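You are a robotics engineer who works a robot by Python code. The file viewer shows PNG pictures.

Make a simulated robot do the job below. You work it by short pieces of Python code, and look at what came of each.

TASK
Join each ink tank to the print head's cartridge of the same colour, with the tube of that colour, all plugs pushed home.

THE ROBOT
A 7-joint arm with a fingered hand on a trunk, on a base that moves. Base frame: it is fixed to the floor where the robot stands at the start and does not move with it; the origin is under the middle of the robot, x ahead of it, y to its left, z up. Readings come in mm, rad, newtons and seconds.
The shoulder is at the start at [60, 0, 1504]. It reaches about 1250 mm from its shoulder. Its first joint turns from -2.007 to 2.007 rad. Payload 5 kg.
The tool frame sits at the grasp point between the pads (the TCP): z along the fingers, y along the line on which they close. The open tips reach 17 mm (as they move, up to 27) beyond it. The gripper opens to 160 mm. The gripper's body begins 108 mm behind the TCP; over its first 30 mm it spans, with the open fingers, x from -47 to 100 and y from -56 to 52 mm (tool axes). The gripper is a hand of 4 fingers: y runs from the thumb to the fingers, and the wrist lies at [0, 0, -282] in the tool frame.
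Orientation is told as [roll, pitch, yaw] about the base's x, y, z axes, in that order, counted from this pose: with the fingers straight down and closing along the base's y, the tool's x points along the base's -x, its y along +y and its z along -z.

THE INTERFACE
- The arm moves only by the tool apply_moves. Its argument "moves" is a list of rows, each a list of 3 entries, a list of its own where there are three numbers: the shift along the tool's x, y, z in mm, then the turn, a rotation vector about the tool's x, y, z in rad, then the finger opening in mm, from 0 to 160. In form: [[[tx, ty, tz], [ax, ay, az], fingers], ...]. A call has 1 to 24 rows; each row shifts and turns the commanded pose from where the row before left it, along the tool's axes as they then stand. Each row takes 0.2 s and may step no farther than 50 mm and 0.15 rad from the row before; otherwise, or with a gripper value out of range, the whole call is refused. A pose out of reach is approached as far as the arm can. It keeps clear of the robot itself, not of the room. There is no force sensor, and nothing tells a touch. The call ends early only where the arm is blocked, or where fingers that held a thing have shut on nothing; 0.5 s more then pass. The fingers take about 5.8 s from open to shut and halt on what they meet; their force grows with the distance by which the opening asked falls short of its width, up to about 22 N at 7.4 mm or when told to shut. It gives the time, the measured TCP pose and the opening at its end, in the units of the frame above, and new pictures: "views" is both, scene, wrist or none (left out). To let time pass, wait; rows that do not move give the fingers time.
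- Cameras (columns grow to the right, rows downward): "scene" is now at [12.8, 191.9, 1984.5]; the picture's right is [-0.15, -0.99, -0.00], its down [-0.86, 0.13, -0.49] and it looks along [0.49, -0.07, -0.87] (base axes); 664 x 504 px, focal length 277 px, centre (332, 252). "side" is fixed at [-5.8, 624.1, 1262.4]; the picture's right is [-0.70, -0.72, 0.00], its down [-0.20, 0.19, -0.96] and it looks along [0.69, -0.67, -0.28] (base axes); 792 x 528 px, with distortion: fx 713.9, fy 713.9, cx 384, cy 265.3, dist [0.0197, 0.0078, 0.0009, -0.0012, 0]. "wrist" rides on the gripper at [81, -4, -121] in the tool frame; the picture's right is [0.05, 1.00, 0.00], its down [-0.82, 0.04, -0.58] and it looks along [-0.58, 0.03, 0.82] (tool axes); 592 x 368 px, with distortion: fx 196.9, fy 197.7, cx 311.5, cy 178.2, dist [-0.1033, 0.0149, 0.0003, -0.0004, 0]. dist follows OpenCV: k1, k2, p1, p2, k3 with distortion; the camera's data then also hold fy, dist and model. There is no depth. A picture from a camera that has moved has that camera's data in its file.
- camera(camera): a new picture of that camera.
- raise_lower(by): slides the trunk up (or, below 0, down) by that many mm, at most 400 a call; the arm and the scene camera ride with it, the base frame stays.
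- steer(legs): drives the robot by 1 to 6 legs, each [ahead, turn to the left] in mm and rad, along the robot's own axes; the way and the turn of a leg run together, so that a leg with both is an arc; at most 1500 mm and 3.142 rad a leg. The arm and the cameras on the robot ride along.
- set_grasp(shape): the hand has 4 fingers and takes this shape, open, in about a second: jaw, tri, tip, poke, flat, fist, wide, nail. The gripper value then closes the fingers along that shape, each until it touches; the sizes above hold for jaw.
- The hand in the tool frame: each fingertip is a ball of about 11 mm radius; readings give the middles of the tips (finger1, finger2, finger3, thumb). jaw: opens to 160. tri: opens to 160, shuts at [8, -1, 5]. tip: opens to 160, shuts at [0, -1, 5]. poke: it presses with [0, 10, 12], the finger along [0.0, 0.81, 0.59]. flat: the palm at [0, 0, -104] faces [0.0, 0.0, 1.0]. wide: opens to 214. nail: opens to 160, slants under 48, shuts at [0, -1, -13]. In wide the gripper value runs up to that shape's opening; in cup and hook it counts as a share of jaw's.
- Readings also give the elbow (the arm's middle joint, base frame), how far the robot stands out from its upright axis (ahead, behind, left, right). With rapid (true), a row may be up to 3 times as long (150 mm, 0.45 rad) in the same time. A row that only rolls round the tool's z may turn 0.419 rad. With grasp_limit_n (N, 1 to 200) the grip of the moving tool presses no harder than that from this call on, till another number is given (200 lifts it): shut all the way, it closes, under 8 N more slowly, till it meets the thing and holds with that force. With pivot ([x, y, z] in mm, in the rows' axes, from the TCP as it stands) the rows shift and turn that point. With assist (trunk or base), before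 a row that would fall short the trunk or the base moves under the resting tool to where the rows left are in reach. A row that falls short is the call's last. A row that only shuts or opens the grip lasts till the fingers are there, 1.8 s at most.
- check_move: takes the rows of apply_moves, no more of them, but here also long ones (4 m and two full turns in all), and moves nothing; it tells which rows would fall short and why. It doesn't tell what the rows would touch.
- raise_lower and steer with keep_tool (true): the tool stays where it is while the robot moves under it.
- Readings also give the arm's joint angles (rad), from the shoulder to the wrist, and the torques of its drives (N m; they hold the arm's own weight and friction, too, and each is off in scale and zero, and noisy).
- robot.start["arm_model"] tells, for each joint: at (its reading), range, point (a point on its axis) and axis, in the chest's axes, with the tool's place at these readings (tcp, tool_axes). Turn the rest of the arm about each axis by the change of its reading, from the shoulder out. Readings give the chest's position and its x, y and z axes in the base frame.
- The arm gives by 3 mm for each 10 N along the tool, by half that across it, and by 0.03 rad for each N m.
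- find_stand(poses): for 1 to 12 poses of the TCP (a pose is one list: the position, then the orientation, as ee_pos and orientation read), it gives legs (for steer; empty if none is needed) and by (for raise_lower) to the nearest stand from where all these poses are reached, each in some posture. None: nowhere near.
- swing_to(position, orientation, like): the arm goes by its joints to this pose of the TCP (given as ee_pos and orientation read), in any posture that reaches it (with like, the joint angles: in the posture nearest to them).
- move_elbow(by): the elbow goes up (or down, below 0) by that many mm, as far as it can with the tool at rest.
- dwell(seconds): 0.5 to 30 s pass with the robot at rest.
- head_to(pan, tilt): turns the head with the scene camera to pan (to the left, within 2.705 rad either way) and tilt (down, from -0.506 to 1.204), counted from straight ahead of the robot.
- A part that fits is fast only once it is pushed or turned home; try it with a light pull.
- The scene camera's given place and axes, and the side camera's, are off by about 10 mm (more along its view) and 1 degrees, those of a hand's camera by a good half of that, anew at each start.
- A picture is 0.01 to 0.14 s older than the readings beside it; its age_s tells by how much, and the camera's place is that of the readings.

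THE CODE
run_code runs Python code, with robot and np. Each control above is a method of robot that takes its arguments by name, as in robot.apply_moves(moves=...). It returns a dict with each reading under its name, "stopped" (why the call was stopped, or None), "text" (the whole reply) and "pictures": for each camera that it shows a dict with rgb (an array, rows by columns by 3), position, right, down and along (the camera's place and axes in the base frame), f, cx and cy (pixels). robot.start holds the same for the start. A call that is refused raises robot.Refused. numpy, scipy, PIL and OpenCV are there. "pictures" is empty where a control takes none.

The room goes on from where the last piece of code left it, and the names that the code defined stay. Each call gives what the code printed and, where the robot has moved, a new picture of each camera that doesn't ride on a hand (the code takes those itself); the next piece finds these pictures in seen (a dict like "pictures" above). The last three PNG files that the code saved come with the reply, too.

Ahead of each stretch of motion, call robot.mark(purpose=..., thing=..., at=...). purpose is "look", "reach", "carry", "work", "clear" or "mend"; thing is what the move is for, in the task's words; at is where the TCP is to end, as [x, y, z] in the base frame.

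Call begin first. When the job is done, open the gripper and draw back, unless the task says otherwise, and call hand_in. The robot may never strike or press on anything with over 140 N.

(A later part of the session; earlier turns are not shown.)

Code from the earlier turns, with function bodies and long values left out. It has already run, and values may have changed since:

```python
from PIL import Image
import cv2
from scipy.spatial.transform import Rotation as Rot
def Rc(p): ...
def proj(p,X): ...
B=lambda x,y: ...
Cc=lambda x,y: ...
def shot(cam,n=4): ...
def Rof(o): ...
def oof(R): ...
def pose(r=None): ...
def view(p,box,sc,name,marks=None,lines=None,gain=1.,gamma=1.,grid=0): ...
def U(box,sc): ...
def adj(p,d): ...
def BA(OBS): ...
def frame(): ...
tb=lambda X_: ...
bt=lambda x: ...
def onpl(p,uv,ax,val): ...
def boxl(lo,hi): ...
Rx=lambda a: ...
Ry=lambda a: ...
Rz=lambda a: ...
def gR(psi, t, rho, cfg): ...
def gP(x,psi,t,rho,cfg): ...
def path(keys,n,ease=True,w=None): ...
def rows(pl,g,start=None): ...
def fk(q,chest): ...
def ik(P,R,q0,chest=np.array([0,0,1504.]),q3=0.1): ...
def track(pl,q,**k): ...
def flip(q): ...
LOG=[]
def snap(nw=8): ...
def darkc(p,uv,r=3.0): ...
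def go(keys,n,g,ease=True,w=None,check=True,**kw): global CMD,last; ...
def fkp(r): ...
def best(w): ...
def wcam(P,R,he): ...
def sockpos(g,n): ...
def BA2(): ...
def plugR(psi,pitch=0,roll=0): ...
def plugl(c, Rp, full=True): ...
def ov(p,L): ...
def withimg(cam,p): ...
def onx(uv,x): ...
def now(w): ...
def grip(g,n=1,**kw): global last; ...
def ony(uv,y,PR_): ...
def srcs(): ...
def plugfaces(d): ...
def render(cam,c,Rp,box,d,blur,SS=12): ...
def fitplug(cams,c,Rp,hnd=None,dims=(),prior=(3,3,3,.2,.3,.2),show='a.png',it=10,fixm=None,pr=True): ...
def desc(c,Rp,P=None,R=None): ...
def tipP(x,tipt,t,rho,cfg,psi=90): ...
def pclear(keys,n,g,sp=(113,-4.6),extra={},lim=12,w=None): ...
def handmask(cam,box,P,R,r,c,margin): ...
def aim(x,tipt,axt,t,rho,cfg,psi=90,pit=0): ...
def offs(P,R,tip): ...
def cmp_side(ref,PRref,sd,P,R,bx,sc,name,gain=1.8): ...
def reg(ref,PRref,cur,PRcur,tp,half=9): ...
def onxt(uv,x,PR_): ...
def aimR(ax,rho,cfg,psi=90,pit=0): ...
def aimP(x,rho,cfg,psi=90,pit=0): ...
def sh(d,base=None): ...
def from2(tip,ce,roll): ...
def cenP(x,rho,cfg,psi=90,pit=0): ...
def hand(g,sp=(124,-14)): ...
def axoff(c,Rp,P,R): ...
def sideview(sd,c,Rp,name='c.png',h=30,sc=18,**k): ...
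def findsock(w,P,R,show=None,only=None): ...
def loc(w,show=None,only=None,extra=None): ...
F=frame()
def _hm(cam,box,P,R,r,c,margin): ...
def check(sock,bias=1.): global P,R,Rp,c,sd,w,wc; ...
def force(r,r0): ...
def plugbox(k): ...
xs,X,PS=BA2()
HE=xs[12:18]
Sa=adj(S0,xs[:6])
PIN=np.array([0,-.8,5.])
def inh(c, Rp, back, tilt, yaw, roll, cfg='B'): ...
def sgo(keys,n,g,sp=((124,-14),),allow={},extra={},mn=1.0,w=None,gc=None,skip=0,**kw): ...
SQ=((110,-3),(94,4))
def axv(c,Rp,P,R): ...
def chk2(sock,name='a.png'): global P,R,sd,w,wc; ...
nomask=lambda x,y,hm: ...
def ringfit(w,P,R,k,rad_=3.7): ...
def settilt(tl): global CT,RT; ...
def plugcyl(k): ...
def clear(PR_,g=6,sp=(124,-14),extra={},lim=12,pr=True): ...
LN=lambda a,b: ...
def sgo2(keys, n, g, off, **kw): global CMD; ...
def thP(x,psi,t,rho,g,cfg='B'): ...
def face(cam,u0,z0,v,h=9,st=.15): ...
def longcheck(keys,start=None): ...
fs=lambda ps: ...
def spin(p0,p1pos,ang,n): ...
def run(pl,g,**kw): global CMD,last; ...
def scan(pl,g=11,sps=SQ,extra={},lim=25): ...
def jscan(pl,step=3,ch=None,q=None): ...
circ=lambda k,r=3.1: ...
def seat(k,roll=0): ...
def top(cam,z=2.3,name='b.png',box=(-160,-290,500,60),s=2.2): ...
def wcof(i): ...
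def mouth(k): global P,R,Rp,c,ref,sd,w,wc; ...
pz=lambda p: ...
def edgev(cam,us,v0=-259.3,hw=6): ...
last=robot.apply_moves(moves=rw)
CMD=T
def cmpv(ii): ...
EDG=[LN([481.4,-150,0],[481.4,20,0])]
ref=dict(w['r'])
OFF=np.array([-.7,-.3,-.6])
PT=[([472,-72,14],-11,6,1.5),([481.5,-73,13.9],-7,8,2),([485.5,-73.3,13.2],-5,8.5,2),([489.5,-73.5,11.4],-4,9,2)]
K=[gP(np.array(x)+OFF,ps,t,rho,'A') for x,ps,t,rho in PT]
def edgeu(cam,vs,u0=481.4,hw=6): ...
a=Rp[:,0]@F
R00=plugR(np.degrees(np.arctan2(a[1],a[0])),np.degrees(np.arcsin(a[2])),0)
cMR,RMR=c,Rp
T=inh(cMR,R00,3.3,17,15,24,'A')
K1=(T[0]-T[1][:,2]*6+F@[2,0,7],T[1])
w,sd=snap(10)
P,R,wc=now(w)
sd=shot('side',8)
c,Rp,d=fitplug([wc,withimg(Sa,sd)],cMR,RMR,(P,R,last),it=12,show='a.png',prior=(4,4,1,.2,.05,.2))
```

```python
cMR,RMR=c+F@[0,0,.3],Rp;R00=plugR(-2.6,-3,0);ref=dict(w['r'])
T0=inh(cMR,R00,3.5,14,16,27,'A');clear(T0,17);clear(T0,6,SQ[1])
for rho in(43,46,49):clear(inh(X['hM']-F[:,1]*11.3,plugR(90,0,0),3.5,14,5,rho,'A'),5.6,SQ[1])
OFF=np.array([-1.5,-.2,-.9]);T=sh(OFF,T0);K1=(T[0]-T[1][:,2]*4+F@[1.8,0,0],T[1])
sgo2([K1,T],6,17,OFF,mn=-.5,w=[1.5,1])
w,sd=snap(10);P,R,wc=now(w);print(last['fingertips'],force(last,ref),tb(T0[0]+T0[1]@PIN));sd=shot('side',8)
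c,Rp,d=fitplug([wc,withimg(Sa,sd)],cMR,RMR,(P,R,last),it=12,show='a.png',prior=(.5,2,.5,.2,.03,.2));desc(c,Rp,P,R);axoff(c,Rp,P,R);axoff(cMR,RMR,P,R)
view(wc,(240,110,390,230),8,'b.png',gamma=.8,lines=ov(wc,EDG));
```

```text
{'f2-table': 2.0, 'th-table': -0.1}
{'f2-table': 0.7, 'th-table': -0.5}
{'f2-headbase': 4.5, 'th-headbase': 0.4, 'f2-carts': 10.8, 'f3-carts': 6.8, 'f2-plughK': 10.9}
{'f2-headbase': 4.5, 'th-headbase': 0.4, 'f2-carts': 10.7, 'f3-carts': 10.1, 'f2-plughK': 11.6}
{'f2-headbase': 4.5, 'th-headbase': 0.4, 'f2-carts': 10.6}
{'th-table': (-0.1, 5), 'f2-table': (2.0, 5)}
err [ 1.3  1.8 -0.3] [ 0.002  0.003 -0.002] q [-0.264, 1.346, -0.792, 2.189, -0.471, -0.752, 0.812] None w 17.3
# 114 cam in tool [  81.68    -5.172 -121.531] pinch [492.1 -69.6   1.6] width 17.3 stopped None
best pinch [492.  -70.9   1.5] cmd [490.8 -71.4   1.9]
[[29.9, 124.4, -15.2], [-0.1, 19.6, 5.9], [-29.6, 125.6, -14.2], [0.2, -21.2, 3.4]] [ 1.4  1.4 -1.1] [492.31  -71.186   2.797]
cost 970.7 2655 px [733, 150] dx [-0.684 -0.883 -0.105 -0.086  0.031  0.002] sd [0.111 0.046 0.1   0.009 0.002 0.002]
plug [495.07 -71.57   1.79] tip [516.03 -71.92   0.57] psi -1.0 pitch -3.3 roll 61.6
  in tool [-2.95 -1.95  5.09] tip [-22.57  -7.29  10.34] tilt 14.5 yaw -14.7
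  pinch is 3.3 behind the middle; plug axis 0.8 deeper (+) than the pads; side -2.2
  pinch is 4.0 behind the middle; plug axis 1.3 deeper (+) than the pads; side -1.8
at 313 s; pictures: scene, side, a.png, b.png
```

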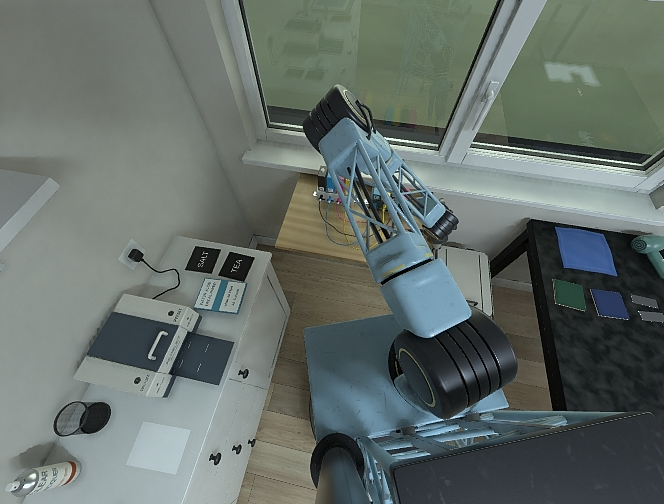

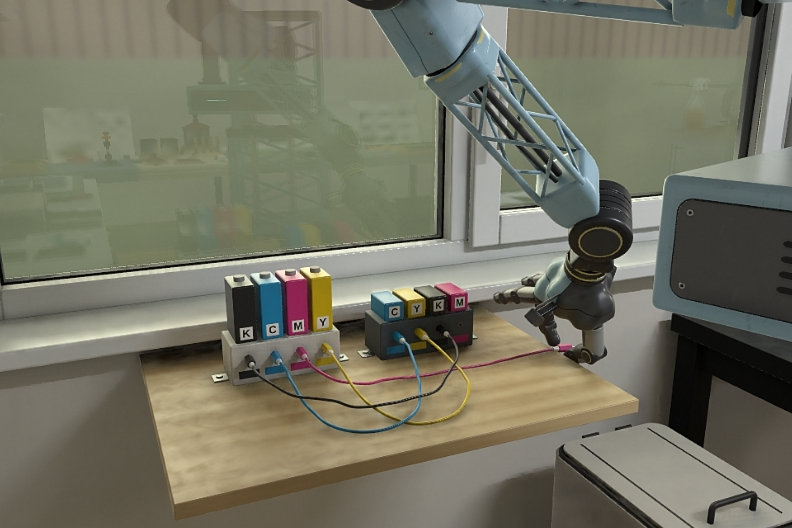

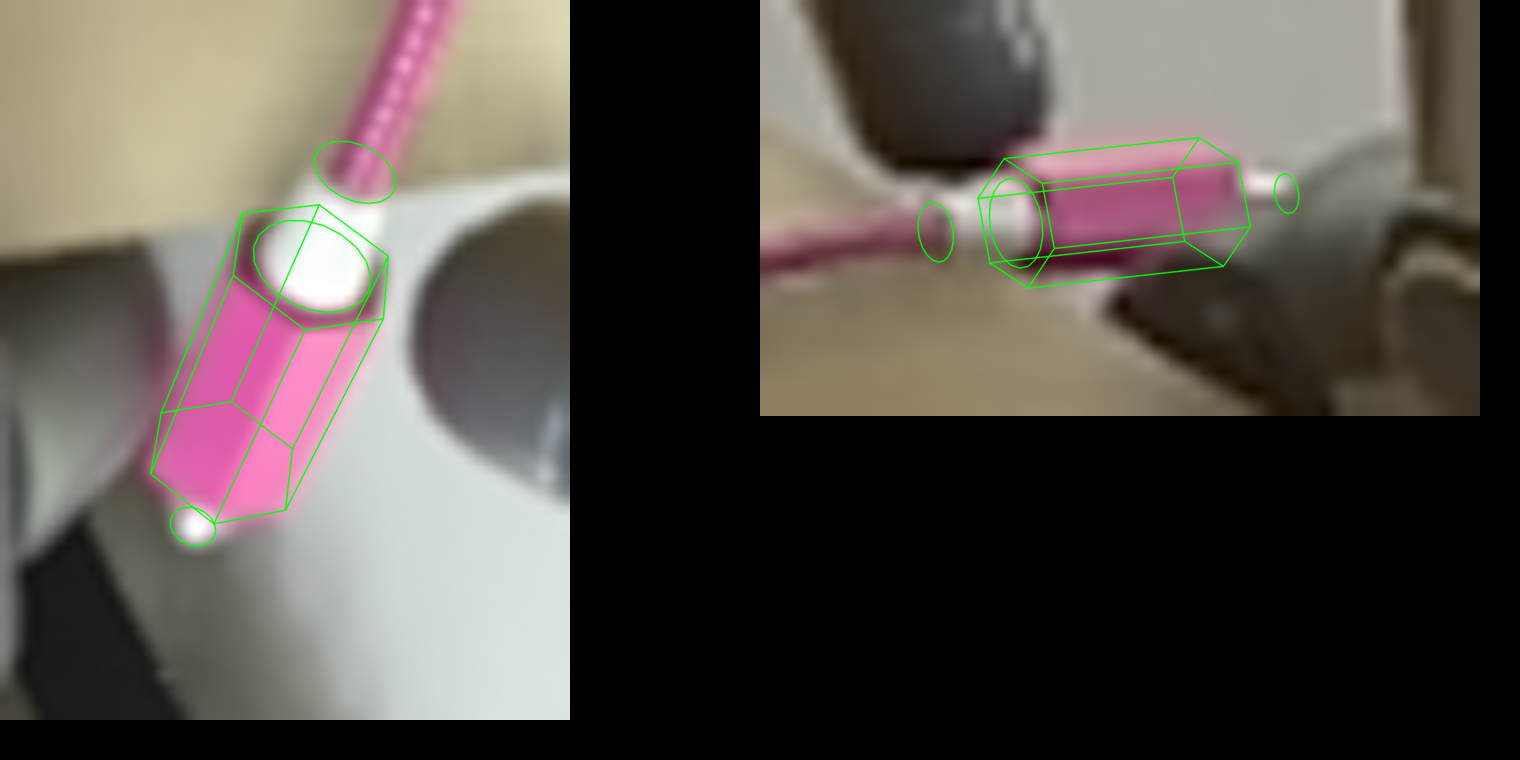

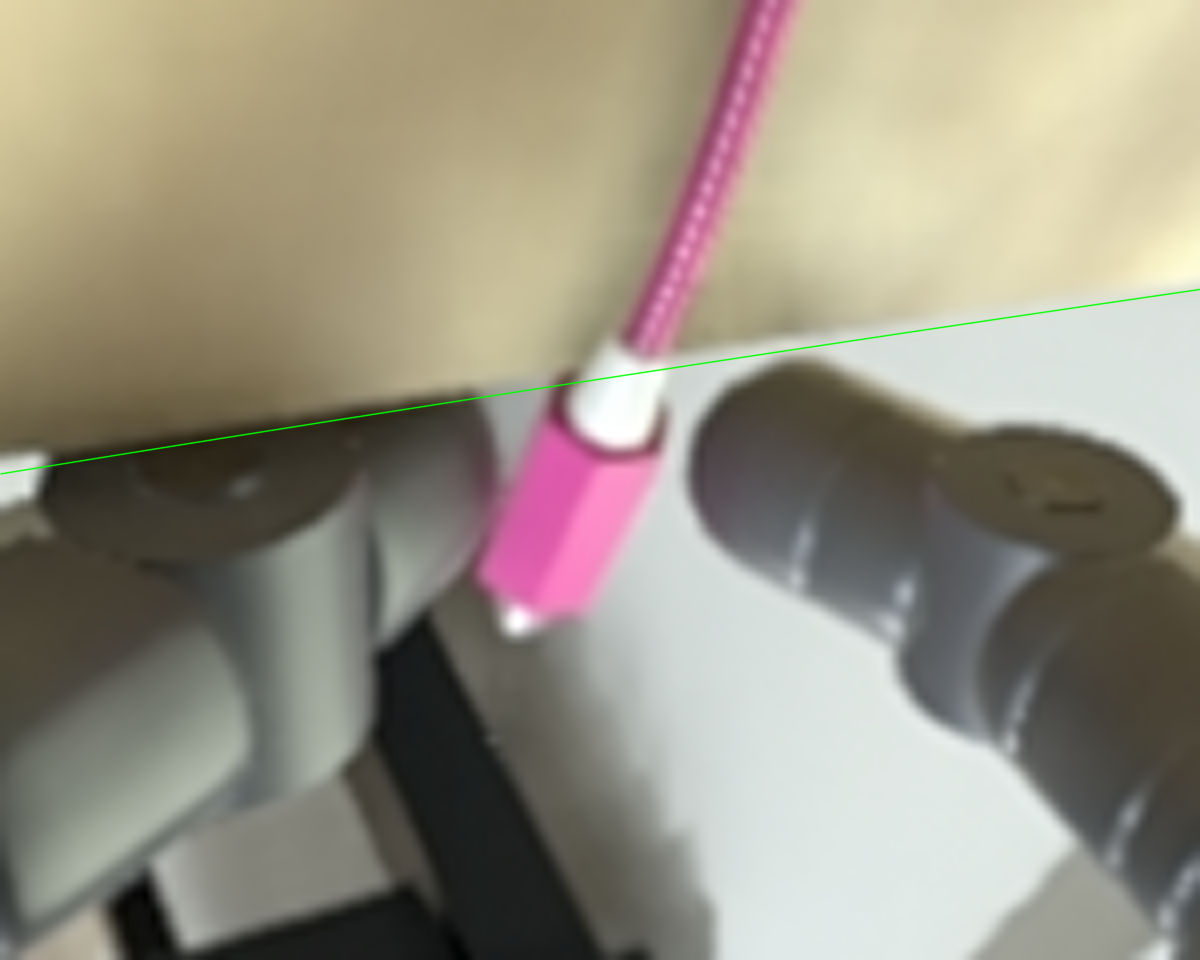

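```python
ref=dict(w['r']);ct0=R.T@(c-P)
T=sh([-.8,-.3,0]);rw=rows([T],7.5,CMD)+[[[0,0,0],[0,0,0],7.5]];last=robot.apply_moves(moves=rw);CMD=T
w,sd=snap(8);P,R,wc=now(w);print(last['fingertips'],force(last,ref));sd=shot('side',8)
a=R.T@Rp[:,0];a[1]*=.45;a/=np.linalg.norm(a);Rn=Rot.align_vectors([R@a],[Rp[:,0]])[0].as_matrix()@Rp
c,Rp,d=fitplug([wc,withimg(Sa,sd)],P+R@(PIN+3.8*a+[0,.2,-.8]),Rn,(P,R,last),it=12,show='a.png',prior=(1,2,1,.2,.1,.2));desc(c,Rp,P,R);axoff(c,Rp,P,R)
view(wc,(240,110,390,230),8,'b.png',gamma=.8,lines=ov(wc,EDG));
```

```text
# 115 cam in tool [  81.52    -5.332 -120.263] pinch [490.5 -70.9   2.7] width 11.5 stopped None
best pinch [490.8 -71.4   2.2] cmd [490.  -71.7   1.9]
[[29.4, 104.8, -0.4], [0.5, 13.0, 5.0], [-30.7, 104.9, 0.3], [-0.3, -17.0, 2.7]] [-2.3  0.3 -0.1]
cost 529.3 1911 px [544, 91] dx [ 0.833  0.844  0.137  0.023 -0.014  0.024] sd [0.152 0.066 0.12  0.01  0.003 0.002]
plug [495.16 -70.81   3.82] tip [516.02 -68.57   4.51] psi 6.1 pitch 1.9 roll 63.2
  in tool [-4.67 -0.54  4.83] tip [-24.97  -2.77   9.71] tilt 13.4 yaw -6.1
  pinch is 4.4 behind the middle; plug axis 1.4 deeper (+) than the pads; side 0.5
at 323 s; pictures: scene, side, a.png, b.png
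```

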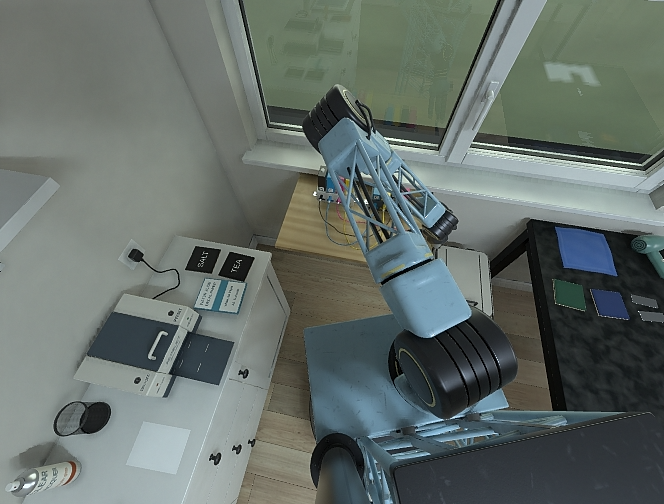

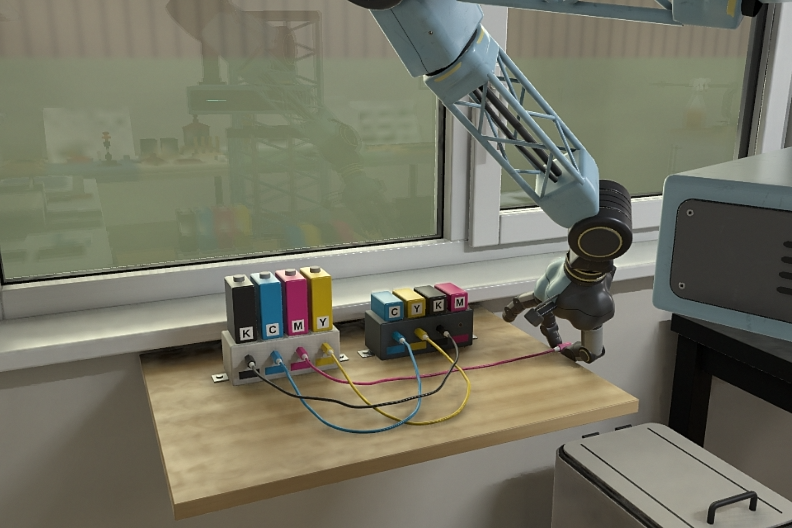

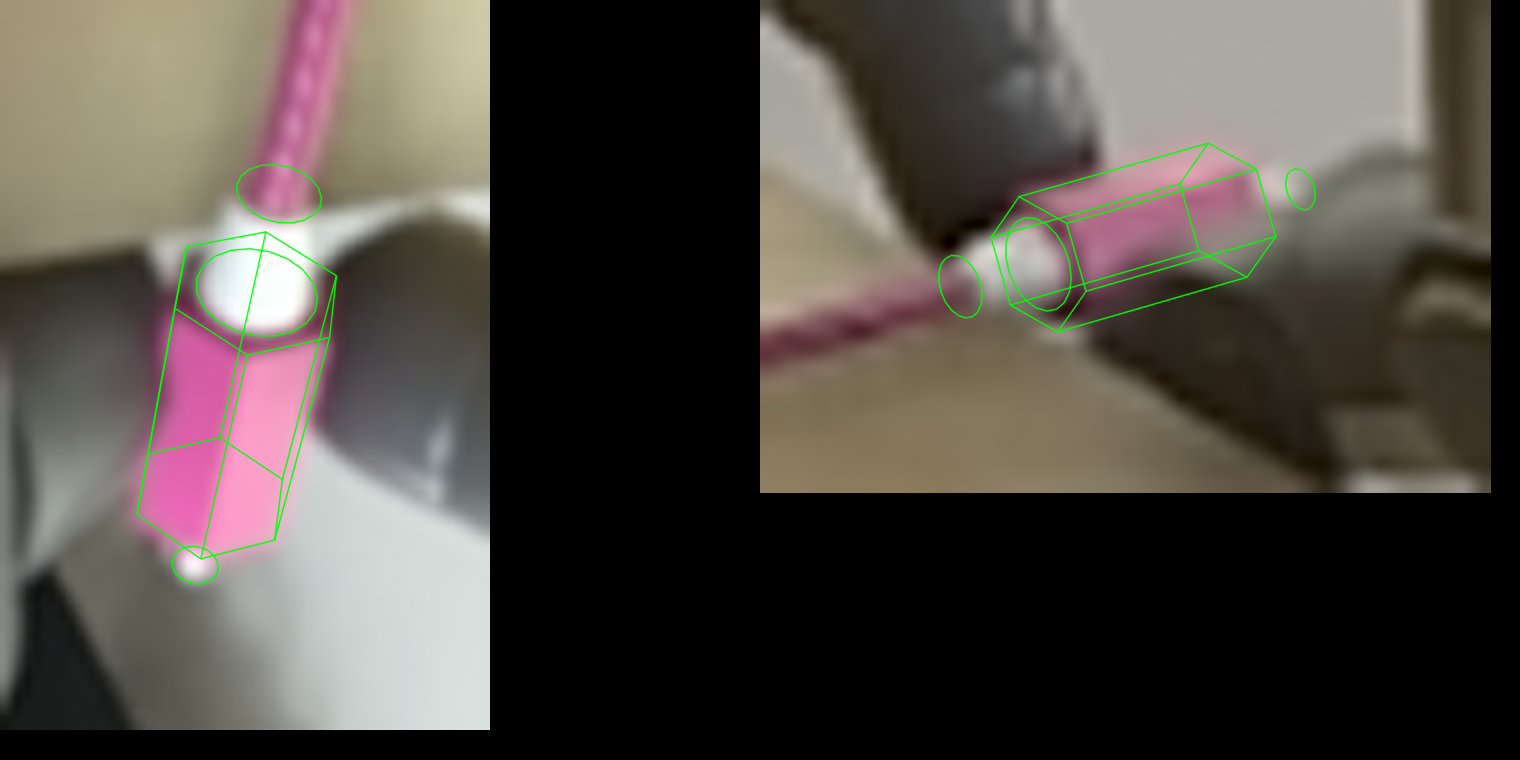

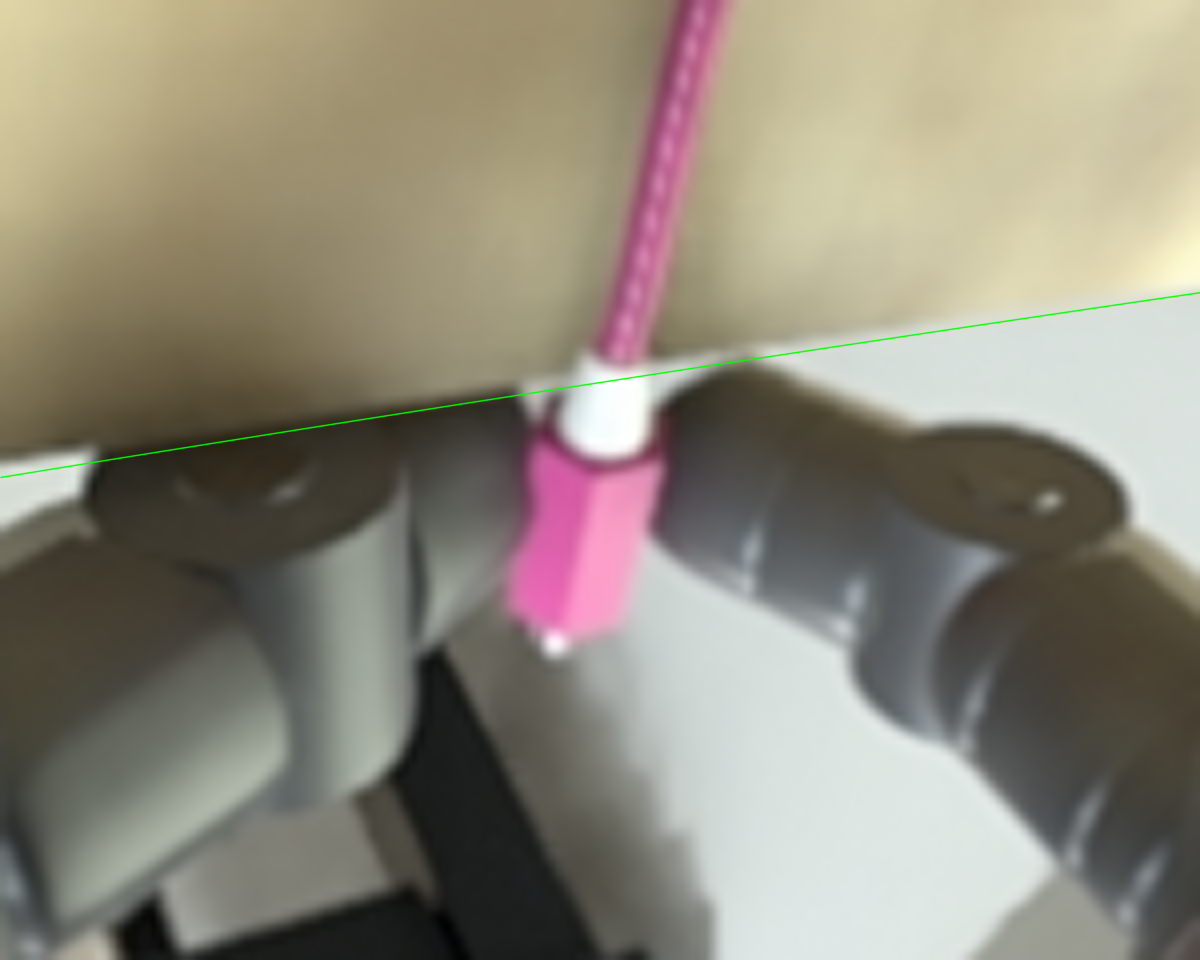

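```python
CT=R.T@(c-P);RT=R.T@Rp;S=tb(X['hM']);print(S)
for rho in(43,46):clear(aimP(S+[0,9.4,0],rho,'A'),6,SQ[1])
K=[sh([2,-2,20]),cenP([468,-94,40],32,'A',34,0),cenP([400,-88,43],40,'A',68,0),aimP(S+[8,-34,1],44,'A',86),aimP(S+[-1,-15,.3],45,'A')]
W=[1.2,2.4,2.8,2,1.2];pl=path([CMD]+K,24,w=W);scan(pl,7);jscan(pl,3)
robot.mark(purpose='carry',thing='magenta tube, plug for the print head',at=K[-1][0].tolist())
sgo(K,24,[7.5]*4+[3.5]*20,sp=SQ,gc=7,mn=-.5,skip=1,w=W)
w,sd=snap(10);P,R,wc=loc(w,'c.png');print(last['fingertips']);sd=shot('side',8)
print('unmoved',tb(P+R@(CT+21*RT[:,0]))-S)
c,Rp,d=fitplug([wc,withimg(Sa,sd)],P+R@CT,R@RT,(P,R,last),it=10,show='a.png',prior=(.3,1,1,.2,.1,.1));desc(c,Rp,P,R);axoff(c,Rp,P,R)
top(withimg(Sa,sd))
```

```text
[343.516   0.362  39.681]
{'f2-headbase': 6.0, 'th-headbase': 1.3, 'f3-carts': 5.5, 'f2-plughK': 10.0}
{'f2-headbase': 6.0, 'th-headbase': 1.3, 'f3-carts': 8.9, 'f2-plughK': 10.6}
{'f2-table': (2.2, 0), 'th-table': (-1.4, 0), 'f2-plughK': (13.6, 23), 'f3-carts': (20.7, 23)}
2 [ 0.6   1.    0.1   2.22  0.32 -0.65 -0.68] 0.0 [ 467. -230.  723.] [ 431. -213.  262.]
5 [ 0.68  0.98  0.1   2.27  0.01 -0.68 -0.65] 0.0 [ 501. -245.  732.] [ 463. -238.  271.]
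8 [ 0.76  0.98  0.1   2.3  -0.33 -0.71 -0.66] 0.0 [ 535. -257.  733.] [ 493. -260.  272.]
11 [ 0.82  0.99  0.1   2.26 -0.7  -0.7  -0.61] 0.0 [ 560. -264.  726.] [ 521. -258.  265.]
14 [ 0.84  1.02  0.1   2.19 -1.08 -0.69 -0.51] 0.0 [ 569. -262.  715.] [ 540. -232.  254.]
17 [ 0.81  1.05  0.1   2.08 -1.39 -0.7  -0.34] 0.0 [ 559. -251.  703.] [ 542. -188.  244.]
20 [ 0.77  1.08  0.1   1.95 -1.67 -0.74 -0.16] 0.0 [ 547. -237.  686.] [ 543. -133.  235.]
23 [ 0.75  1.1   0.1   1.88 -1.77 -0.77 -0.09] 0.0 [ 542. -231.  677.] [ 544. -107.  231.]
{'f2-table': (7.3, 1), 'th-table': (0.7, 1)}
err [ 2.2  0.7 -0.5] [0.005 0.002 0.004] q [-0.094, 1.499, -0.948, 1.874, -1.101, -1.723, 0.052] None w 8.4
# 116 cam in tool [  82.155   -4.129 -120.794] pinch [344.3 -39.4  38.1] width 8.4 stopped None
loc [-1.691 -1.025 -0.14  -0.     0.    -0.   ] {'hM': [0.07, -0.09]}
[[29.6, 95.8, 5.7], [-0.1, 13.7, 5.9], [-29.8, 94.2, 4.7], [1.1, -16.6, 3.7]]
unmoved [ -0.251 -14.444  -0.205]
cost 421.8 1581 px [513, 12] dx [ 0.171  0.045 -0.5   -0.02  -0.009  0.06 ] sd [0.195 0.081 0.16  0.01  0.003 0.002]
plug [342.68 -34.91  39.5 ] tip [342.74 -13.94  40.71] psi 89.8 pitch 3.3 roll 79.4
  in tool [-4.78 -0.23  5.24] tip [-25.35  -1.55   9.28] tilt 11.1 yaw -3.6
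  pinch is 4.7 behind the middle; plug axis 0.8 deeper (+) than the pads; side 0.2
at 328 s; pictures: scene, side, c.png, a.png, b.png
```

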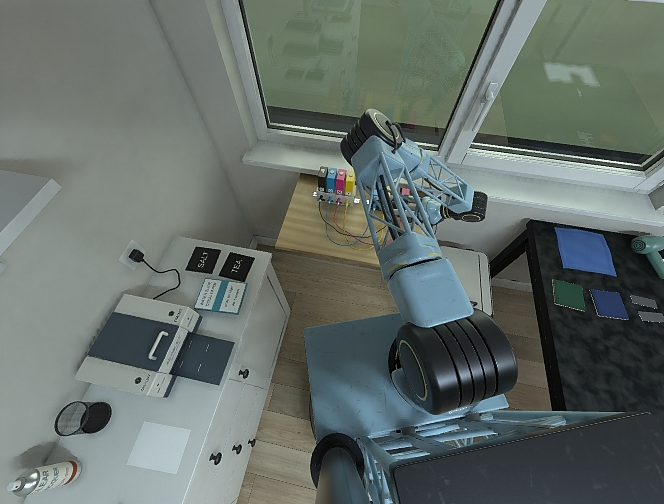

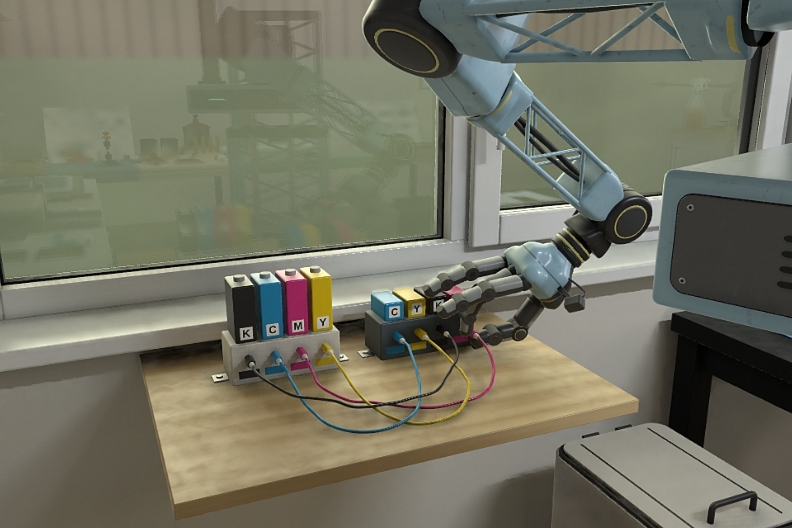

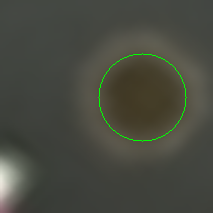

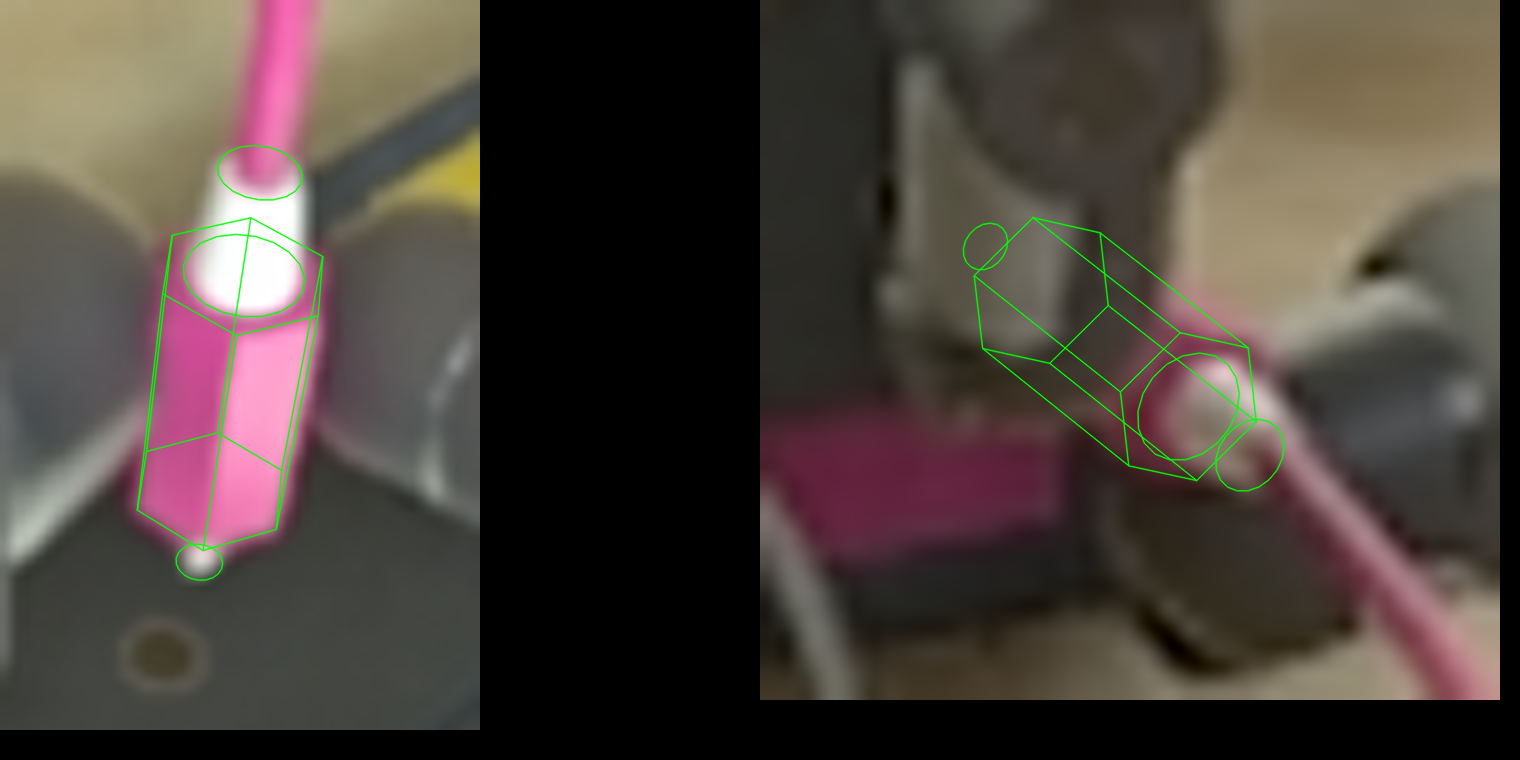

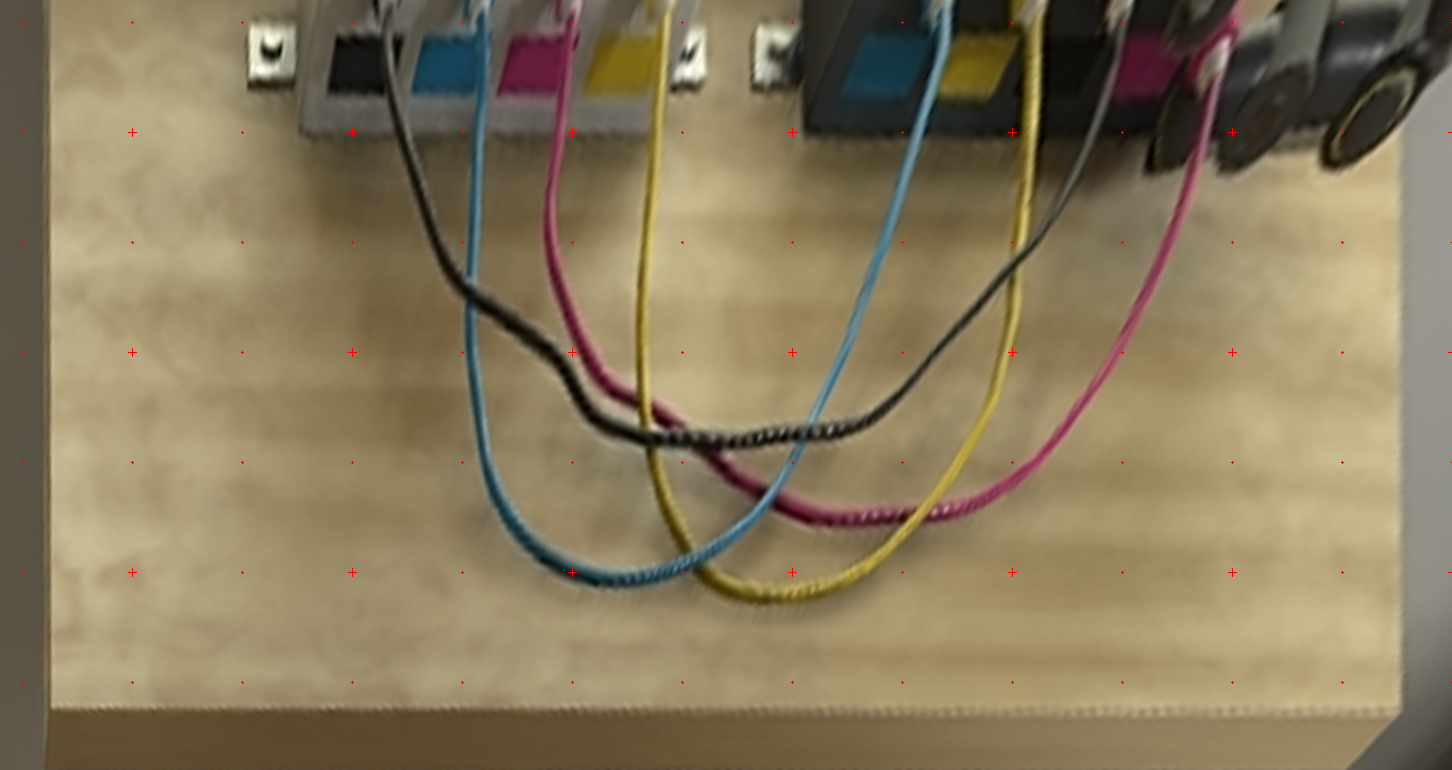

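```python
CT=R.T@(c-P);RT=R.T@Rp;LOFF=(P-best(w)[0])*.7
OFF=offs(P,R,CT+21*RT[:,0]);print(OFF)
T=aimP(S+[0,-3.5,-.7]+OFF,45,'A',90,.7)
clear(aimP(S+[0,9.4,0],45,'A',90,.7),6,SQ[1])
robot.mark(purpose='work',thing='magenta tube, plug into the print head',at=sh([0,12.7,0],T)[0].tolist())
sgo([T],5,3.5,sp=SQ,gc=7)
mouth('hM')
```

```text
[-0.745 -0.562  0.507]
{'f2-headbase': 5.8, 'th-headbase': 2.0, 'f2-carts': 11.8, 'f3-carts': 6.5, 'f2-plughK': 10.9}
{'f3-carts': (9.5, 4)}
err [ 1.   2.4 -0.7] [ 0.001  0.    -0.005] q [-0.086, 1.499, -0.956, 1.827, -1.136, -1.71, 0.113] None w 9.7
# 117 cam in tool [  83.323   -4.733 -120.517] pinch [343.9 -27.   37.4] width 9.7 stopped None
tip-socket [-0.65 -2.37 -1.09]
at 330 s; pictures: scene, side, a.png
```

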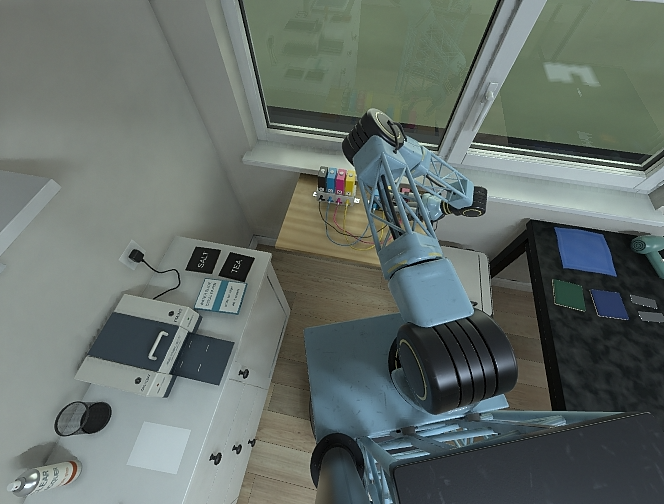

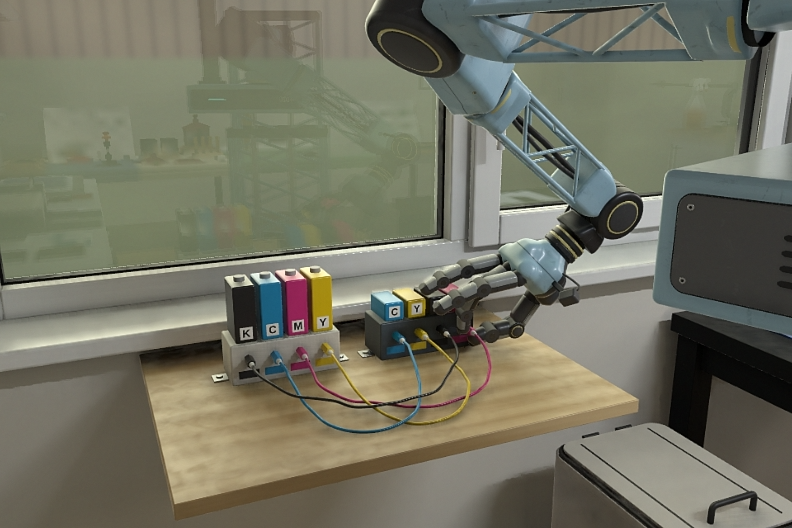

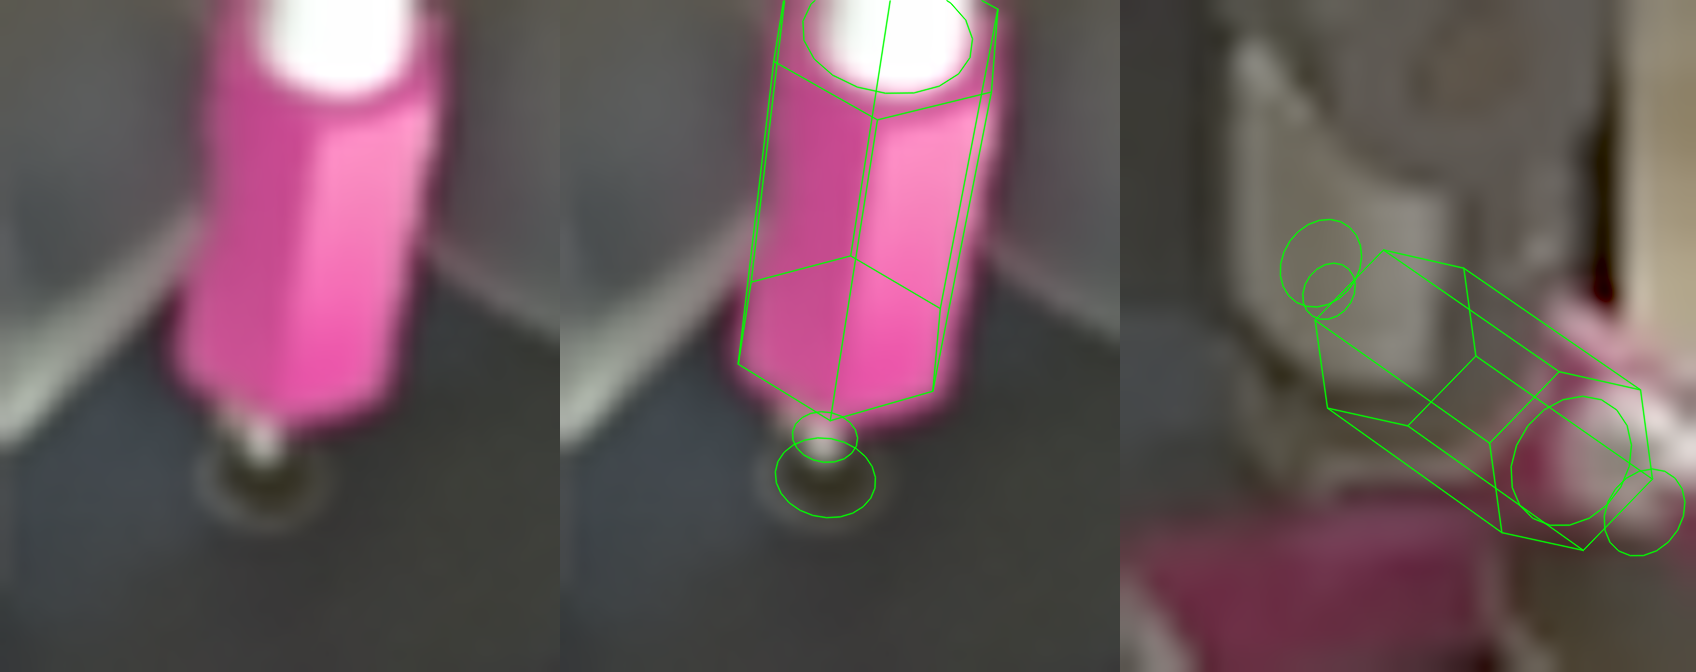

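```python
L=[]
for k in X:
    if k!='hM': L+=plugl(*seat(k,0))[8:]+plugl(*seat(k,0))[:2]
L+=[LN([205,0,0],[368,0,0]),LN([368,0,0],[368,0,62]),LN([205,0,62],[368,0,62]),LN([368,0,62],[368,68,62]),LN([368,0,0],[368,68,0]),LN([-24,0,0],[138,0,0]),LN([-138,-258.5,0],[330,-258.5,0]),LN([-138,-258.5,0],[-138,100,0]),circ('hM')]
view(wc,(130,30,480,290),4.5,'a.png',gamma=.7,lines=ov(wc,L))
view(withimg(Sa,sd),(390,315,510,360),13,'b.png',gamma=.6,lines=ov(Sa,sum([plugl(*seat(k,0))[9:] for k in('hC','hY','hK')],[])+plugl(c,Rp)[9:]));print(LOFF@F)
```

```text
Traceback (most recent call last):
  File "code205", line 5, in <module>
    view(wc,(130,30,480,290),4.5,'a.png',gamma=.7,lines=ov(wc,L))
    ~~~~^^^^^^^^^^^^^^^^^^^^^^^^^^^^^^^^^^^^^^^^^^^^^^^^^^^^^^^^^
  File "code4", line 20, in view
    for q0,q1 in zip(l[:-1],l[1:]): cv2.line(a,T(q0),T(q1),(0,255,0),1,cv2.LINE_AA,4)
                                    ~~~~~~~~^^^^^^^^^^^^^^^^^^^^^^^^^^^^^^^^^^^^^^^^^
cv2.error: OpenCV(4.12.0) :-1: error: (-5:Bad argument) in function 'line'
> Overload resolution failed:
>  - Can't parse 'pt2'. Sequence item with index 1 has a wrong type
>  - Can't parse 'pt2'. Sequence item with index 1 has a wrong type
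at 330 s; pictures: none, as the robot has not moved
```

```python
def ov(p,L):
    out=[]
    for l in L:
        l=np.atleast_2d(l);Y=(l-p['position'])@Rc(p);m=(Y[:,2]>5)&(np.hypot(Y[:,0],Y[:,1])<1.9*Y[:,2])
        if m.sum()>1: out.append(proj(p,l[m]))
    return out
view(wc,(130,30,480,290),4.5,'a.png',gamma=.7,lines=ov(wc,L))
view(withimg(Sa,sd),(390,315,510,360),13,'b.png',gamma=.6,lines=ov(Sa,sum([plugl(*seat(k,0))[9:] for k in('hC','hY','hK')],[])+plugl(c,Rp)[9:]));print(LOFF@F)
```

```text
[-1.184 -0.717 -0.098]
at 330 s; pictures: a.png, b.png
```

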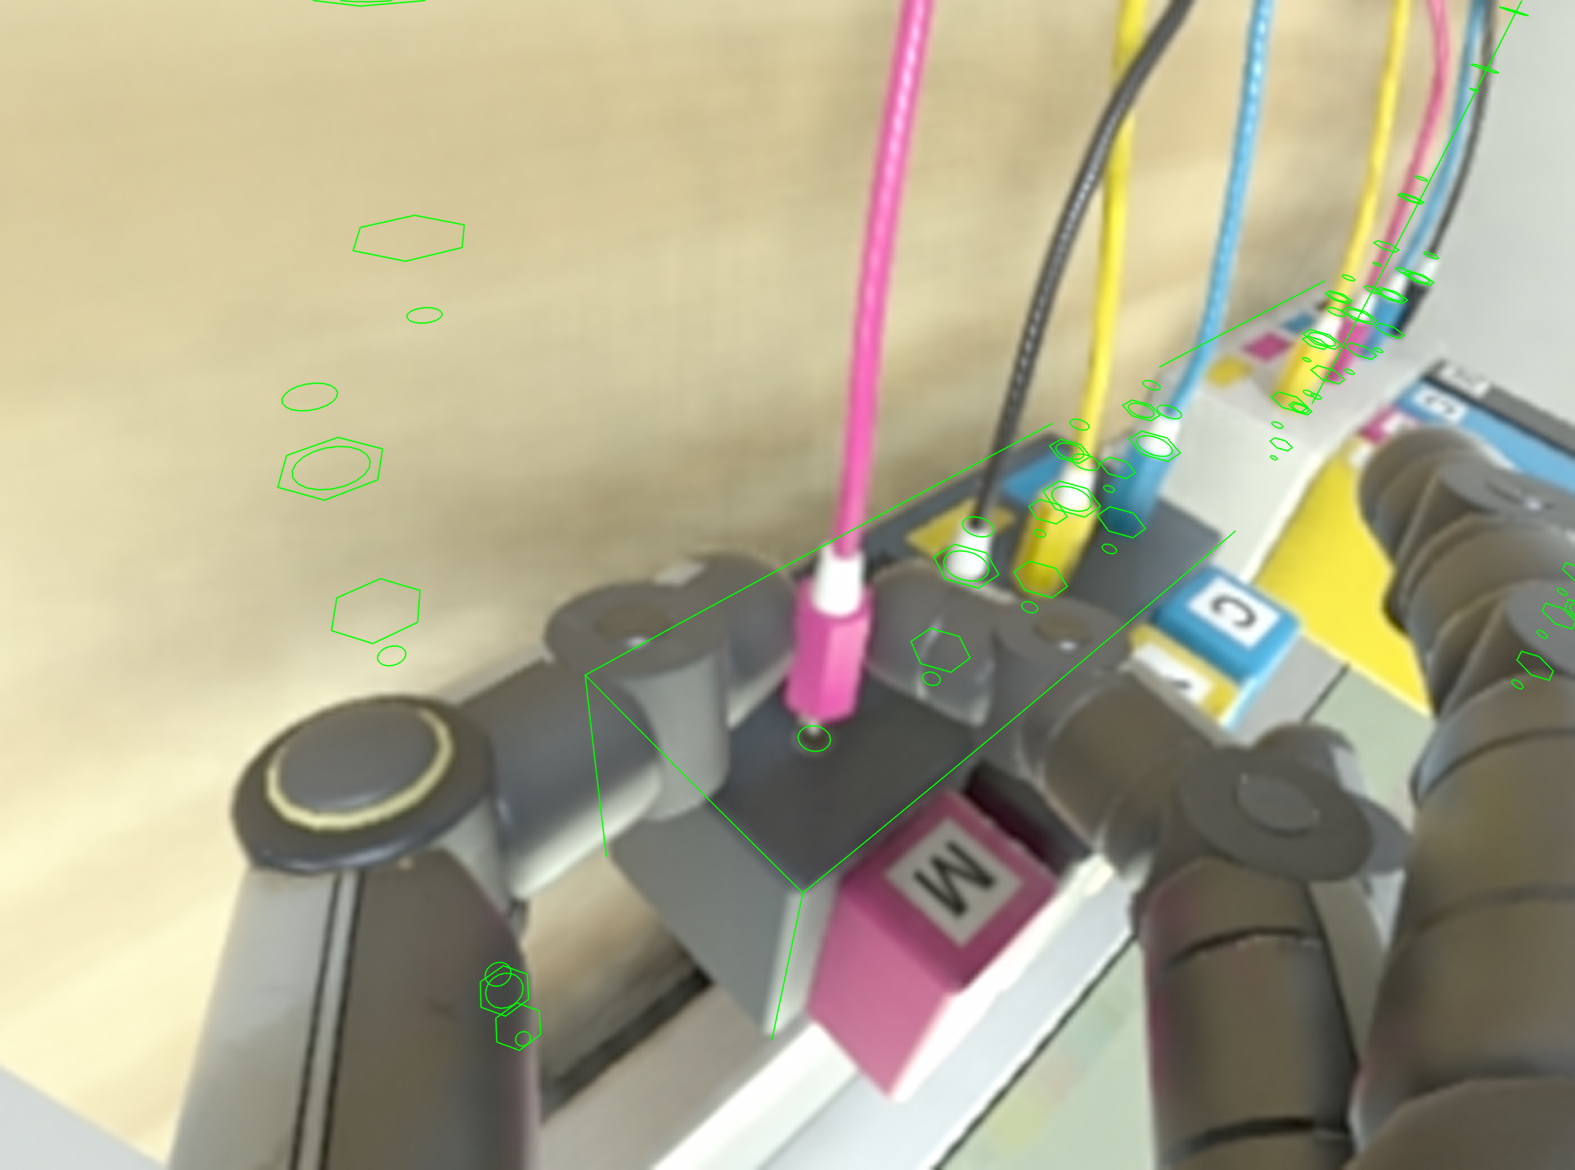

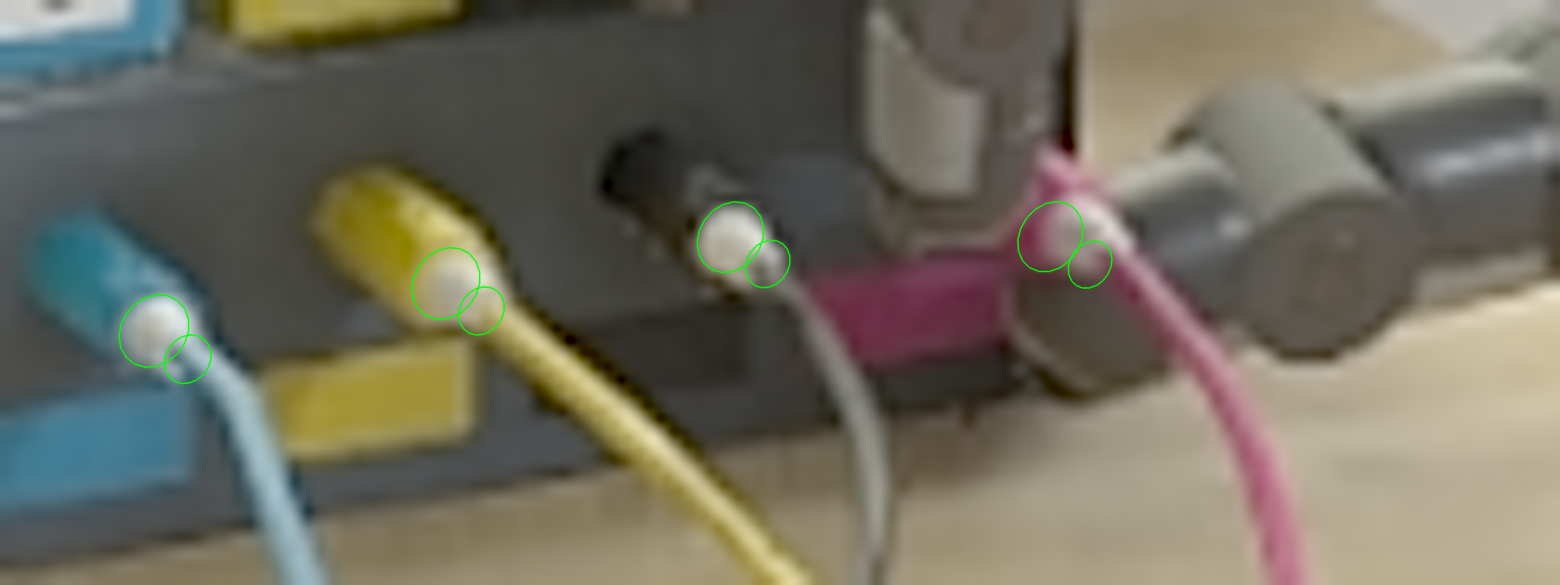

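```python
def blob(cam,x,h=6):
    q=proj(cam,x)[0];b=np.round(q).astype(int);im=cam['rgbf'][b[1]-h:b[1]+h+1,b[0]-h:b[0]+h+1];m=im.min(2)
    m=np.maximum(m-(.55*m.max()+.45*np.median(m)),0);m=np.minimum(m,.5*m.max());yy,xx=np.mgrid[-h:h+1,-h:h+1]
    r=b+np.array([(m*xx).sum(),(m*yy).sum()])/m.sum();return r,(r-q).round(2)
for i in(116,117):
    w_,s_=LOG[i];P_,R_=best(w_);cm=withimg(wcam(P_,R_,HE),w_);S_=withimg(Sa,s_ if i==116 else sd);print(i,tb(P_+R_@PIN))
    for k in('hC','hY','hK'): print(k,blob(S_,X[k]-28*F[:,1])[1],blob(cm,X[k]-28*F[:,1],9)[1])
    x=P_+R_@(CT-16.2*RT[:,0]);print('m',blob(S_,x)[1],blob(cm,x,12)[1])
# the same for the earlier, successful insertions
for i,ct,rt in((105,np.array([-4.4,.95,9.0]),np.array([-.937,-.04,.348])),):
    w_,s_=LOG[i];P_,R_=best(w_);print(i,blob(withimg(Sa,s_),P_+R_@(ct-16.2*rt))[1])
```

```text
116 [344.493 -38.506  38.279]
hC [ 0.66 -1.19] [1.15 2.3 ]
hY [ 1.1  -0.97] [-0.87  2.72]
hK [-0.43 -0.87] [3.5  0.08]
m [ 1.22 -2.13] [0.24 2.09]
117 [344.248 -26.96   37.187]
hC [ 0.2  -1.83] [-0.02  2.31]
hY [ 0.7  -1.53] [-1.13  2.78]
hK [-0.2  -1.13] [-1.04  2.73]
m [ 2.28 -2.15] [0.38 2.21]
105 [ 1.95 -2.46]
at 330 s; pictures: none, as the robot has not moved
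```

```python
go([sh([0,2,.15]),sh([0,6.5,.15])],5,3.5,w=[1,1.5],ease=False)
chk2('hM');cmpv([117,len(LOG)-1]);Image.open('a.png').save('b.png')
view(wc,(285,160,335,210),18,'a.png',gamma=.8);
```

```text
err [-0.4  1.6  0.3] [ 0.001  0.    -0.003] q [-0.084, 1.499, -0.956, 1.813, -1.138, -1.705, 0.126] None w 9.8
# 118 cam in tool [  82.373   -5.674 -120.928] pinch [342.5 -21.3  38.5] width 9.8 stopped None
best pinch [343.3 -21.3  37.8] cmd [342.9 -22.9  38.2]
[[29.6, 95.8, 5.7], [-0.1, 13.7, 5.9], [-29.8, 94.2, 4.7], [1.1, -16.6, 3.7]] force [-0.2  1.3 -0.7]
unmoved: tip-socket [-0.45  4.05 -0.46]
at 331 s; pictures: scene, side, b.png, a.png
```

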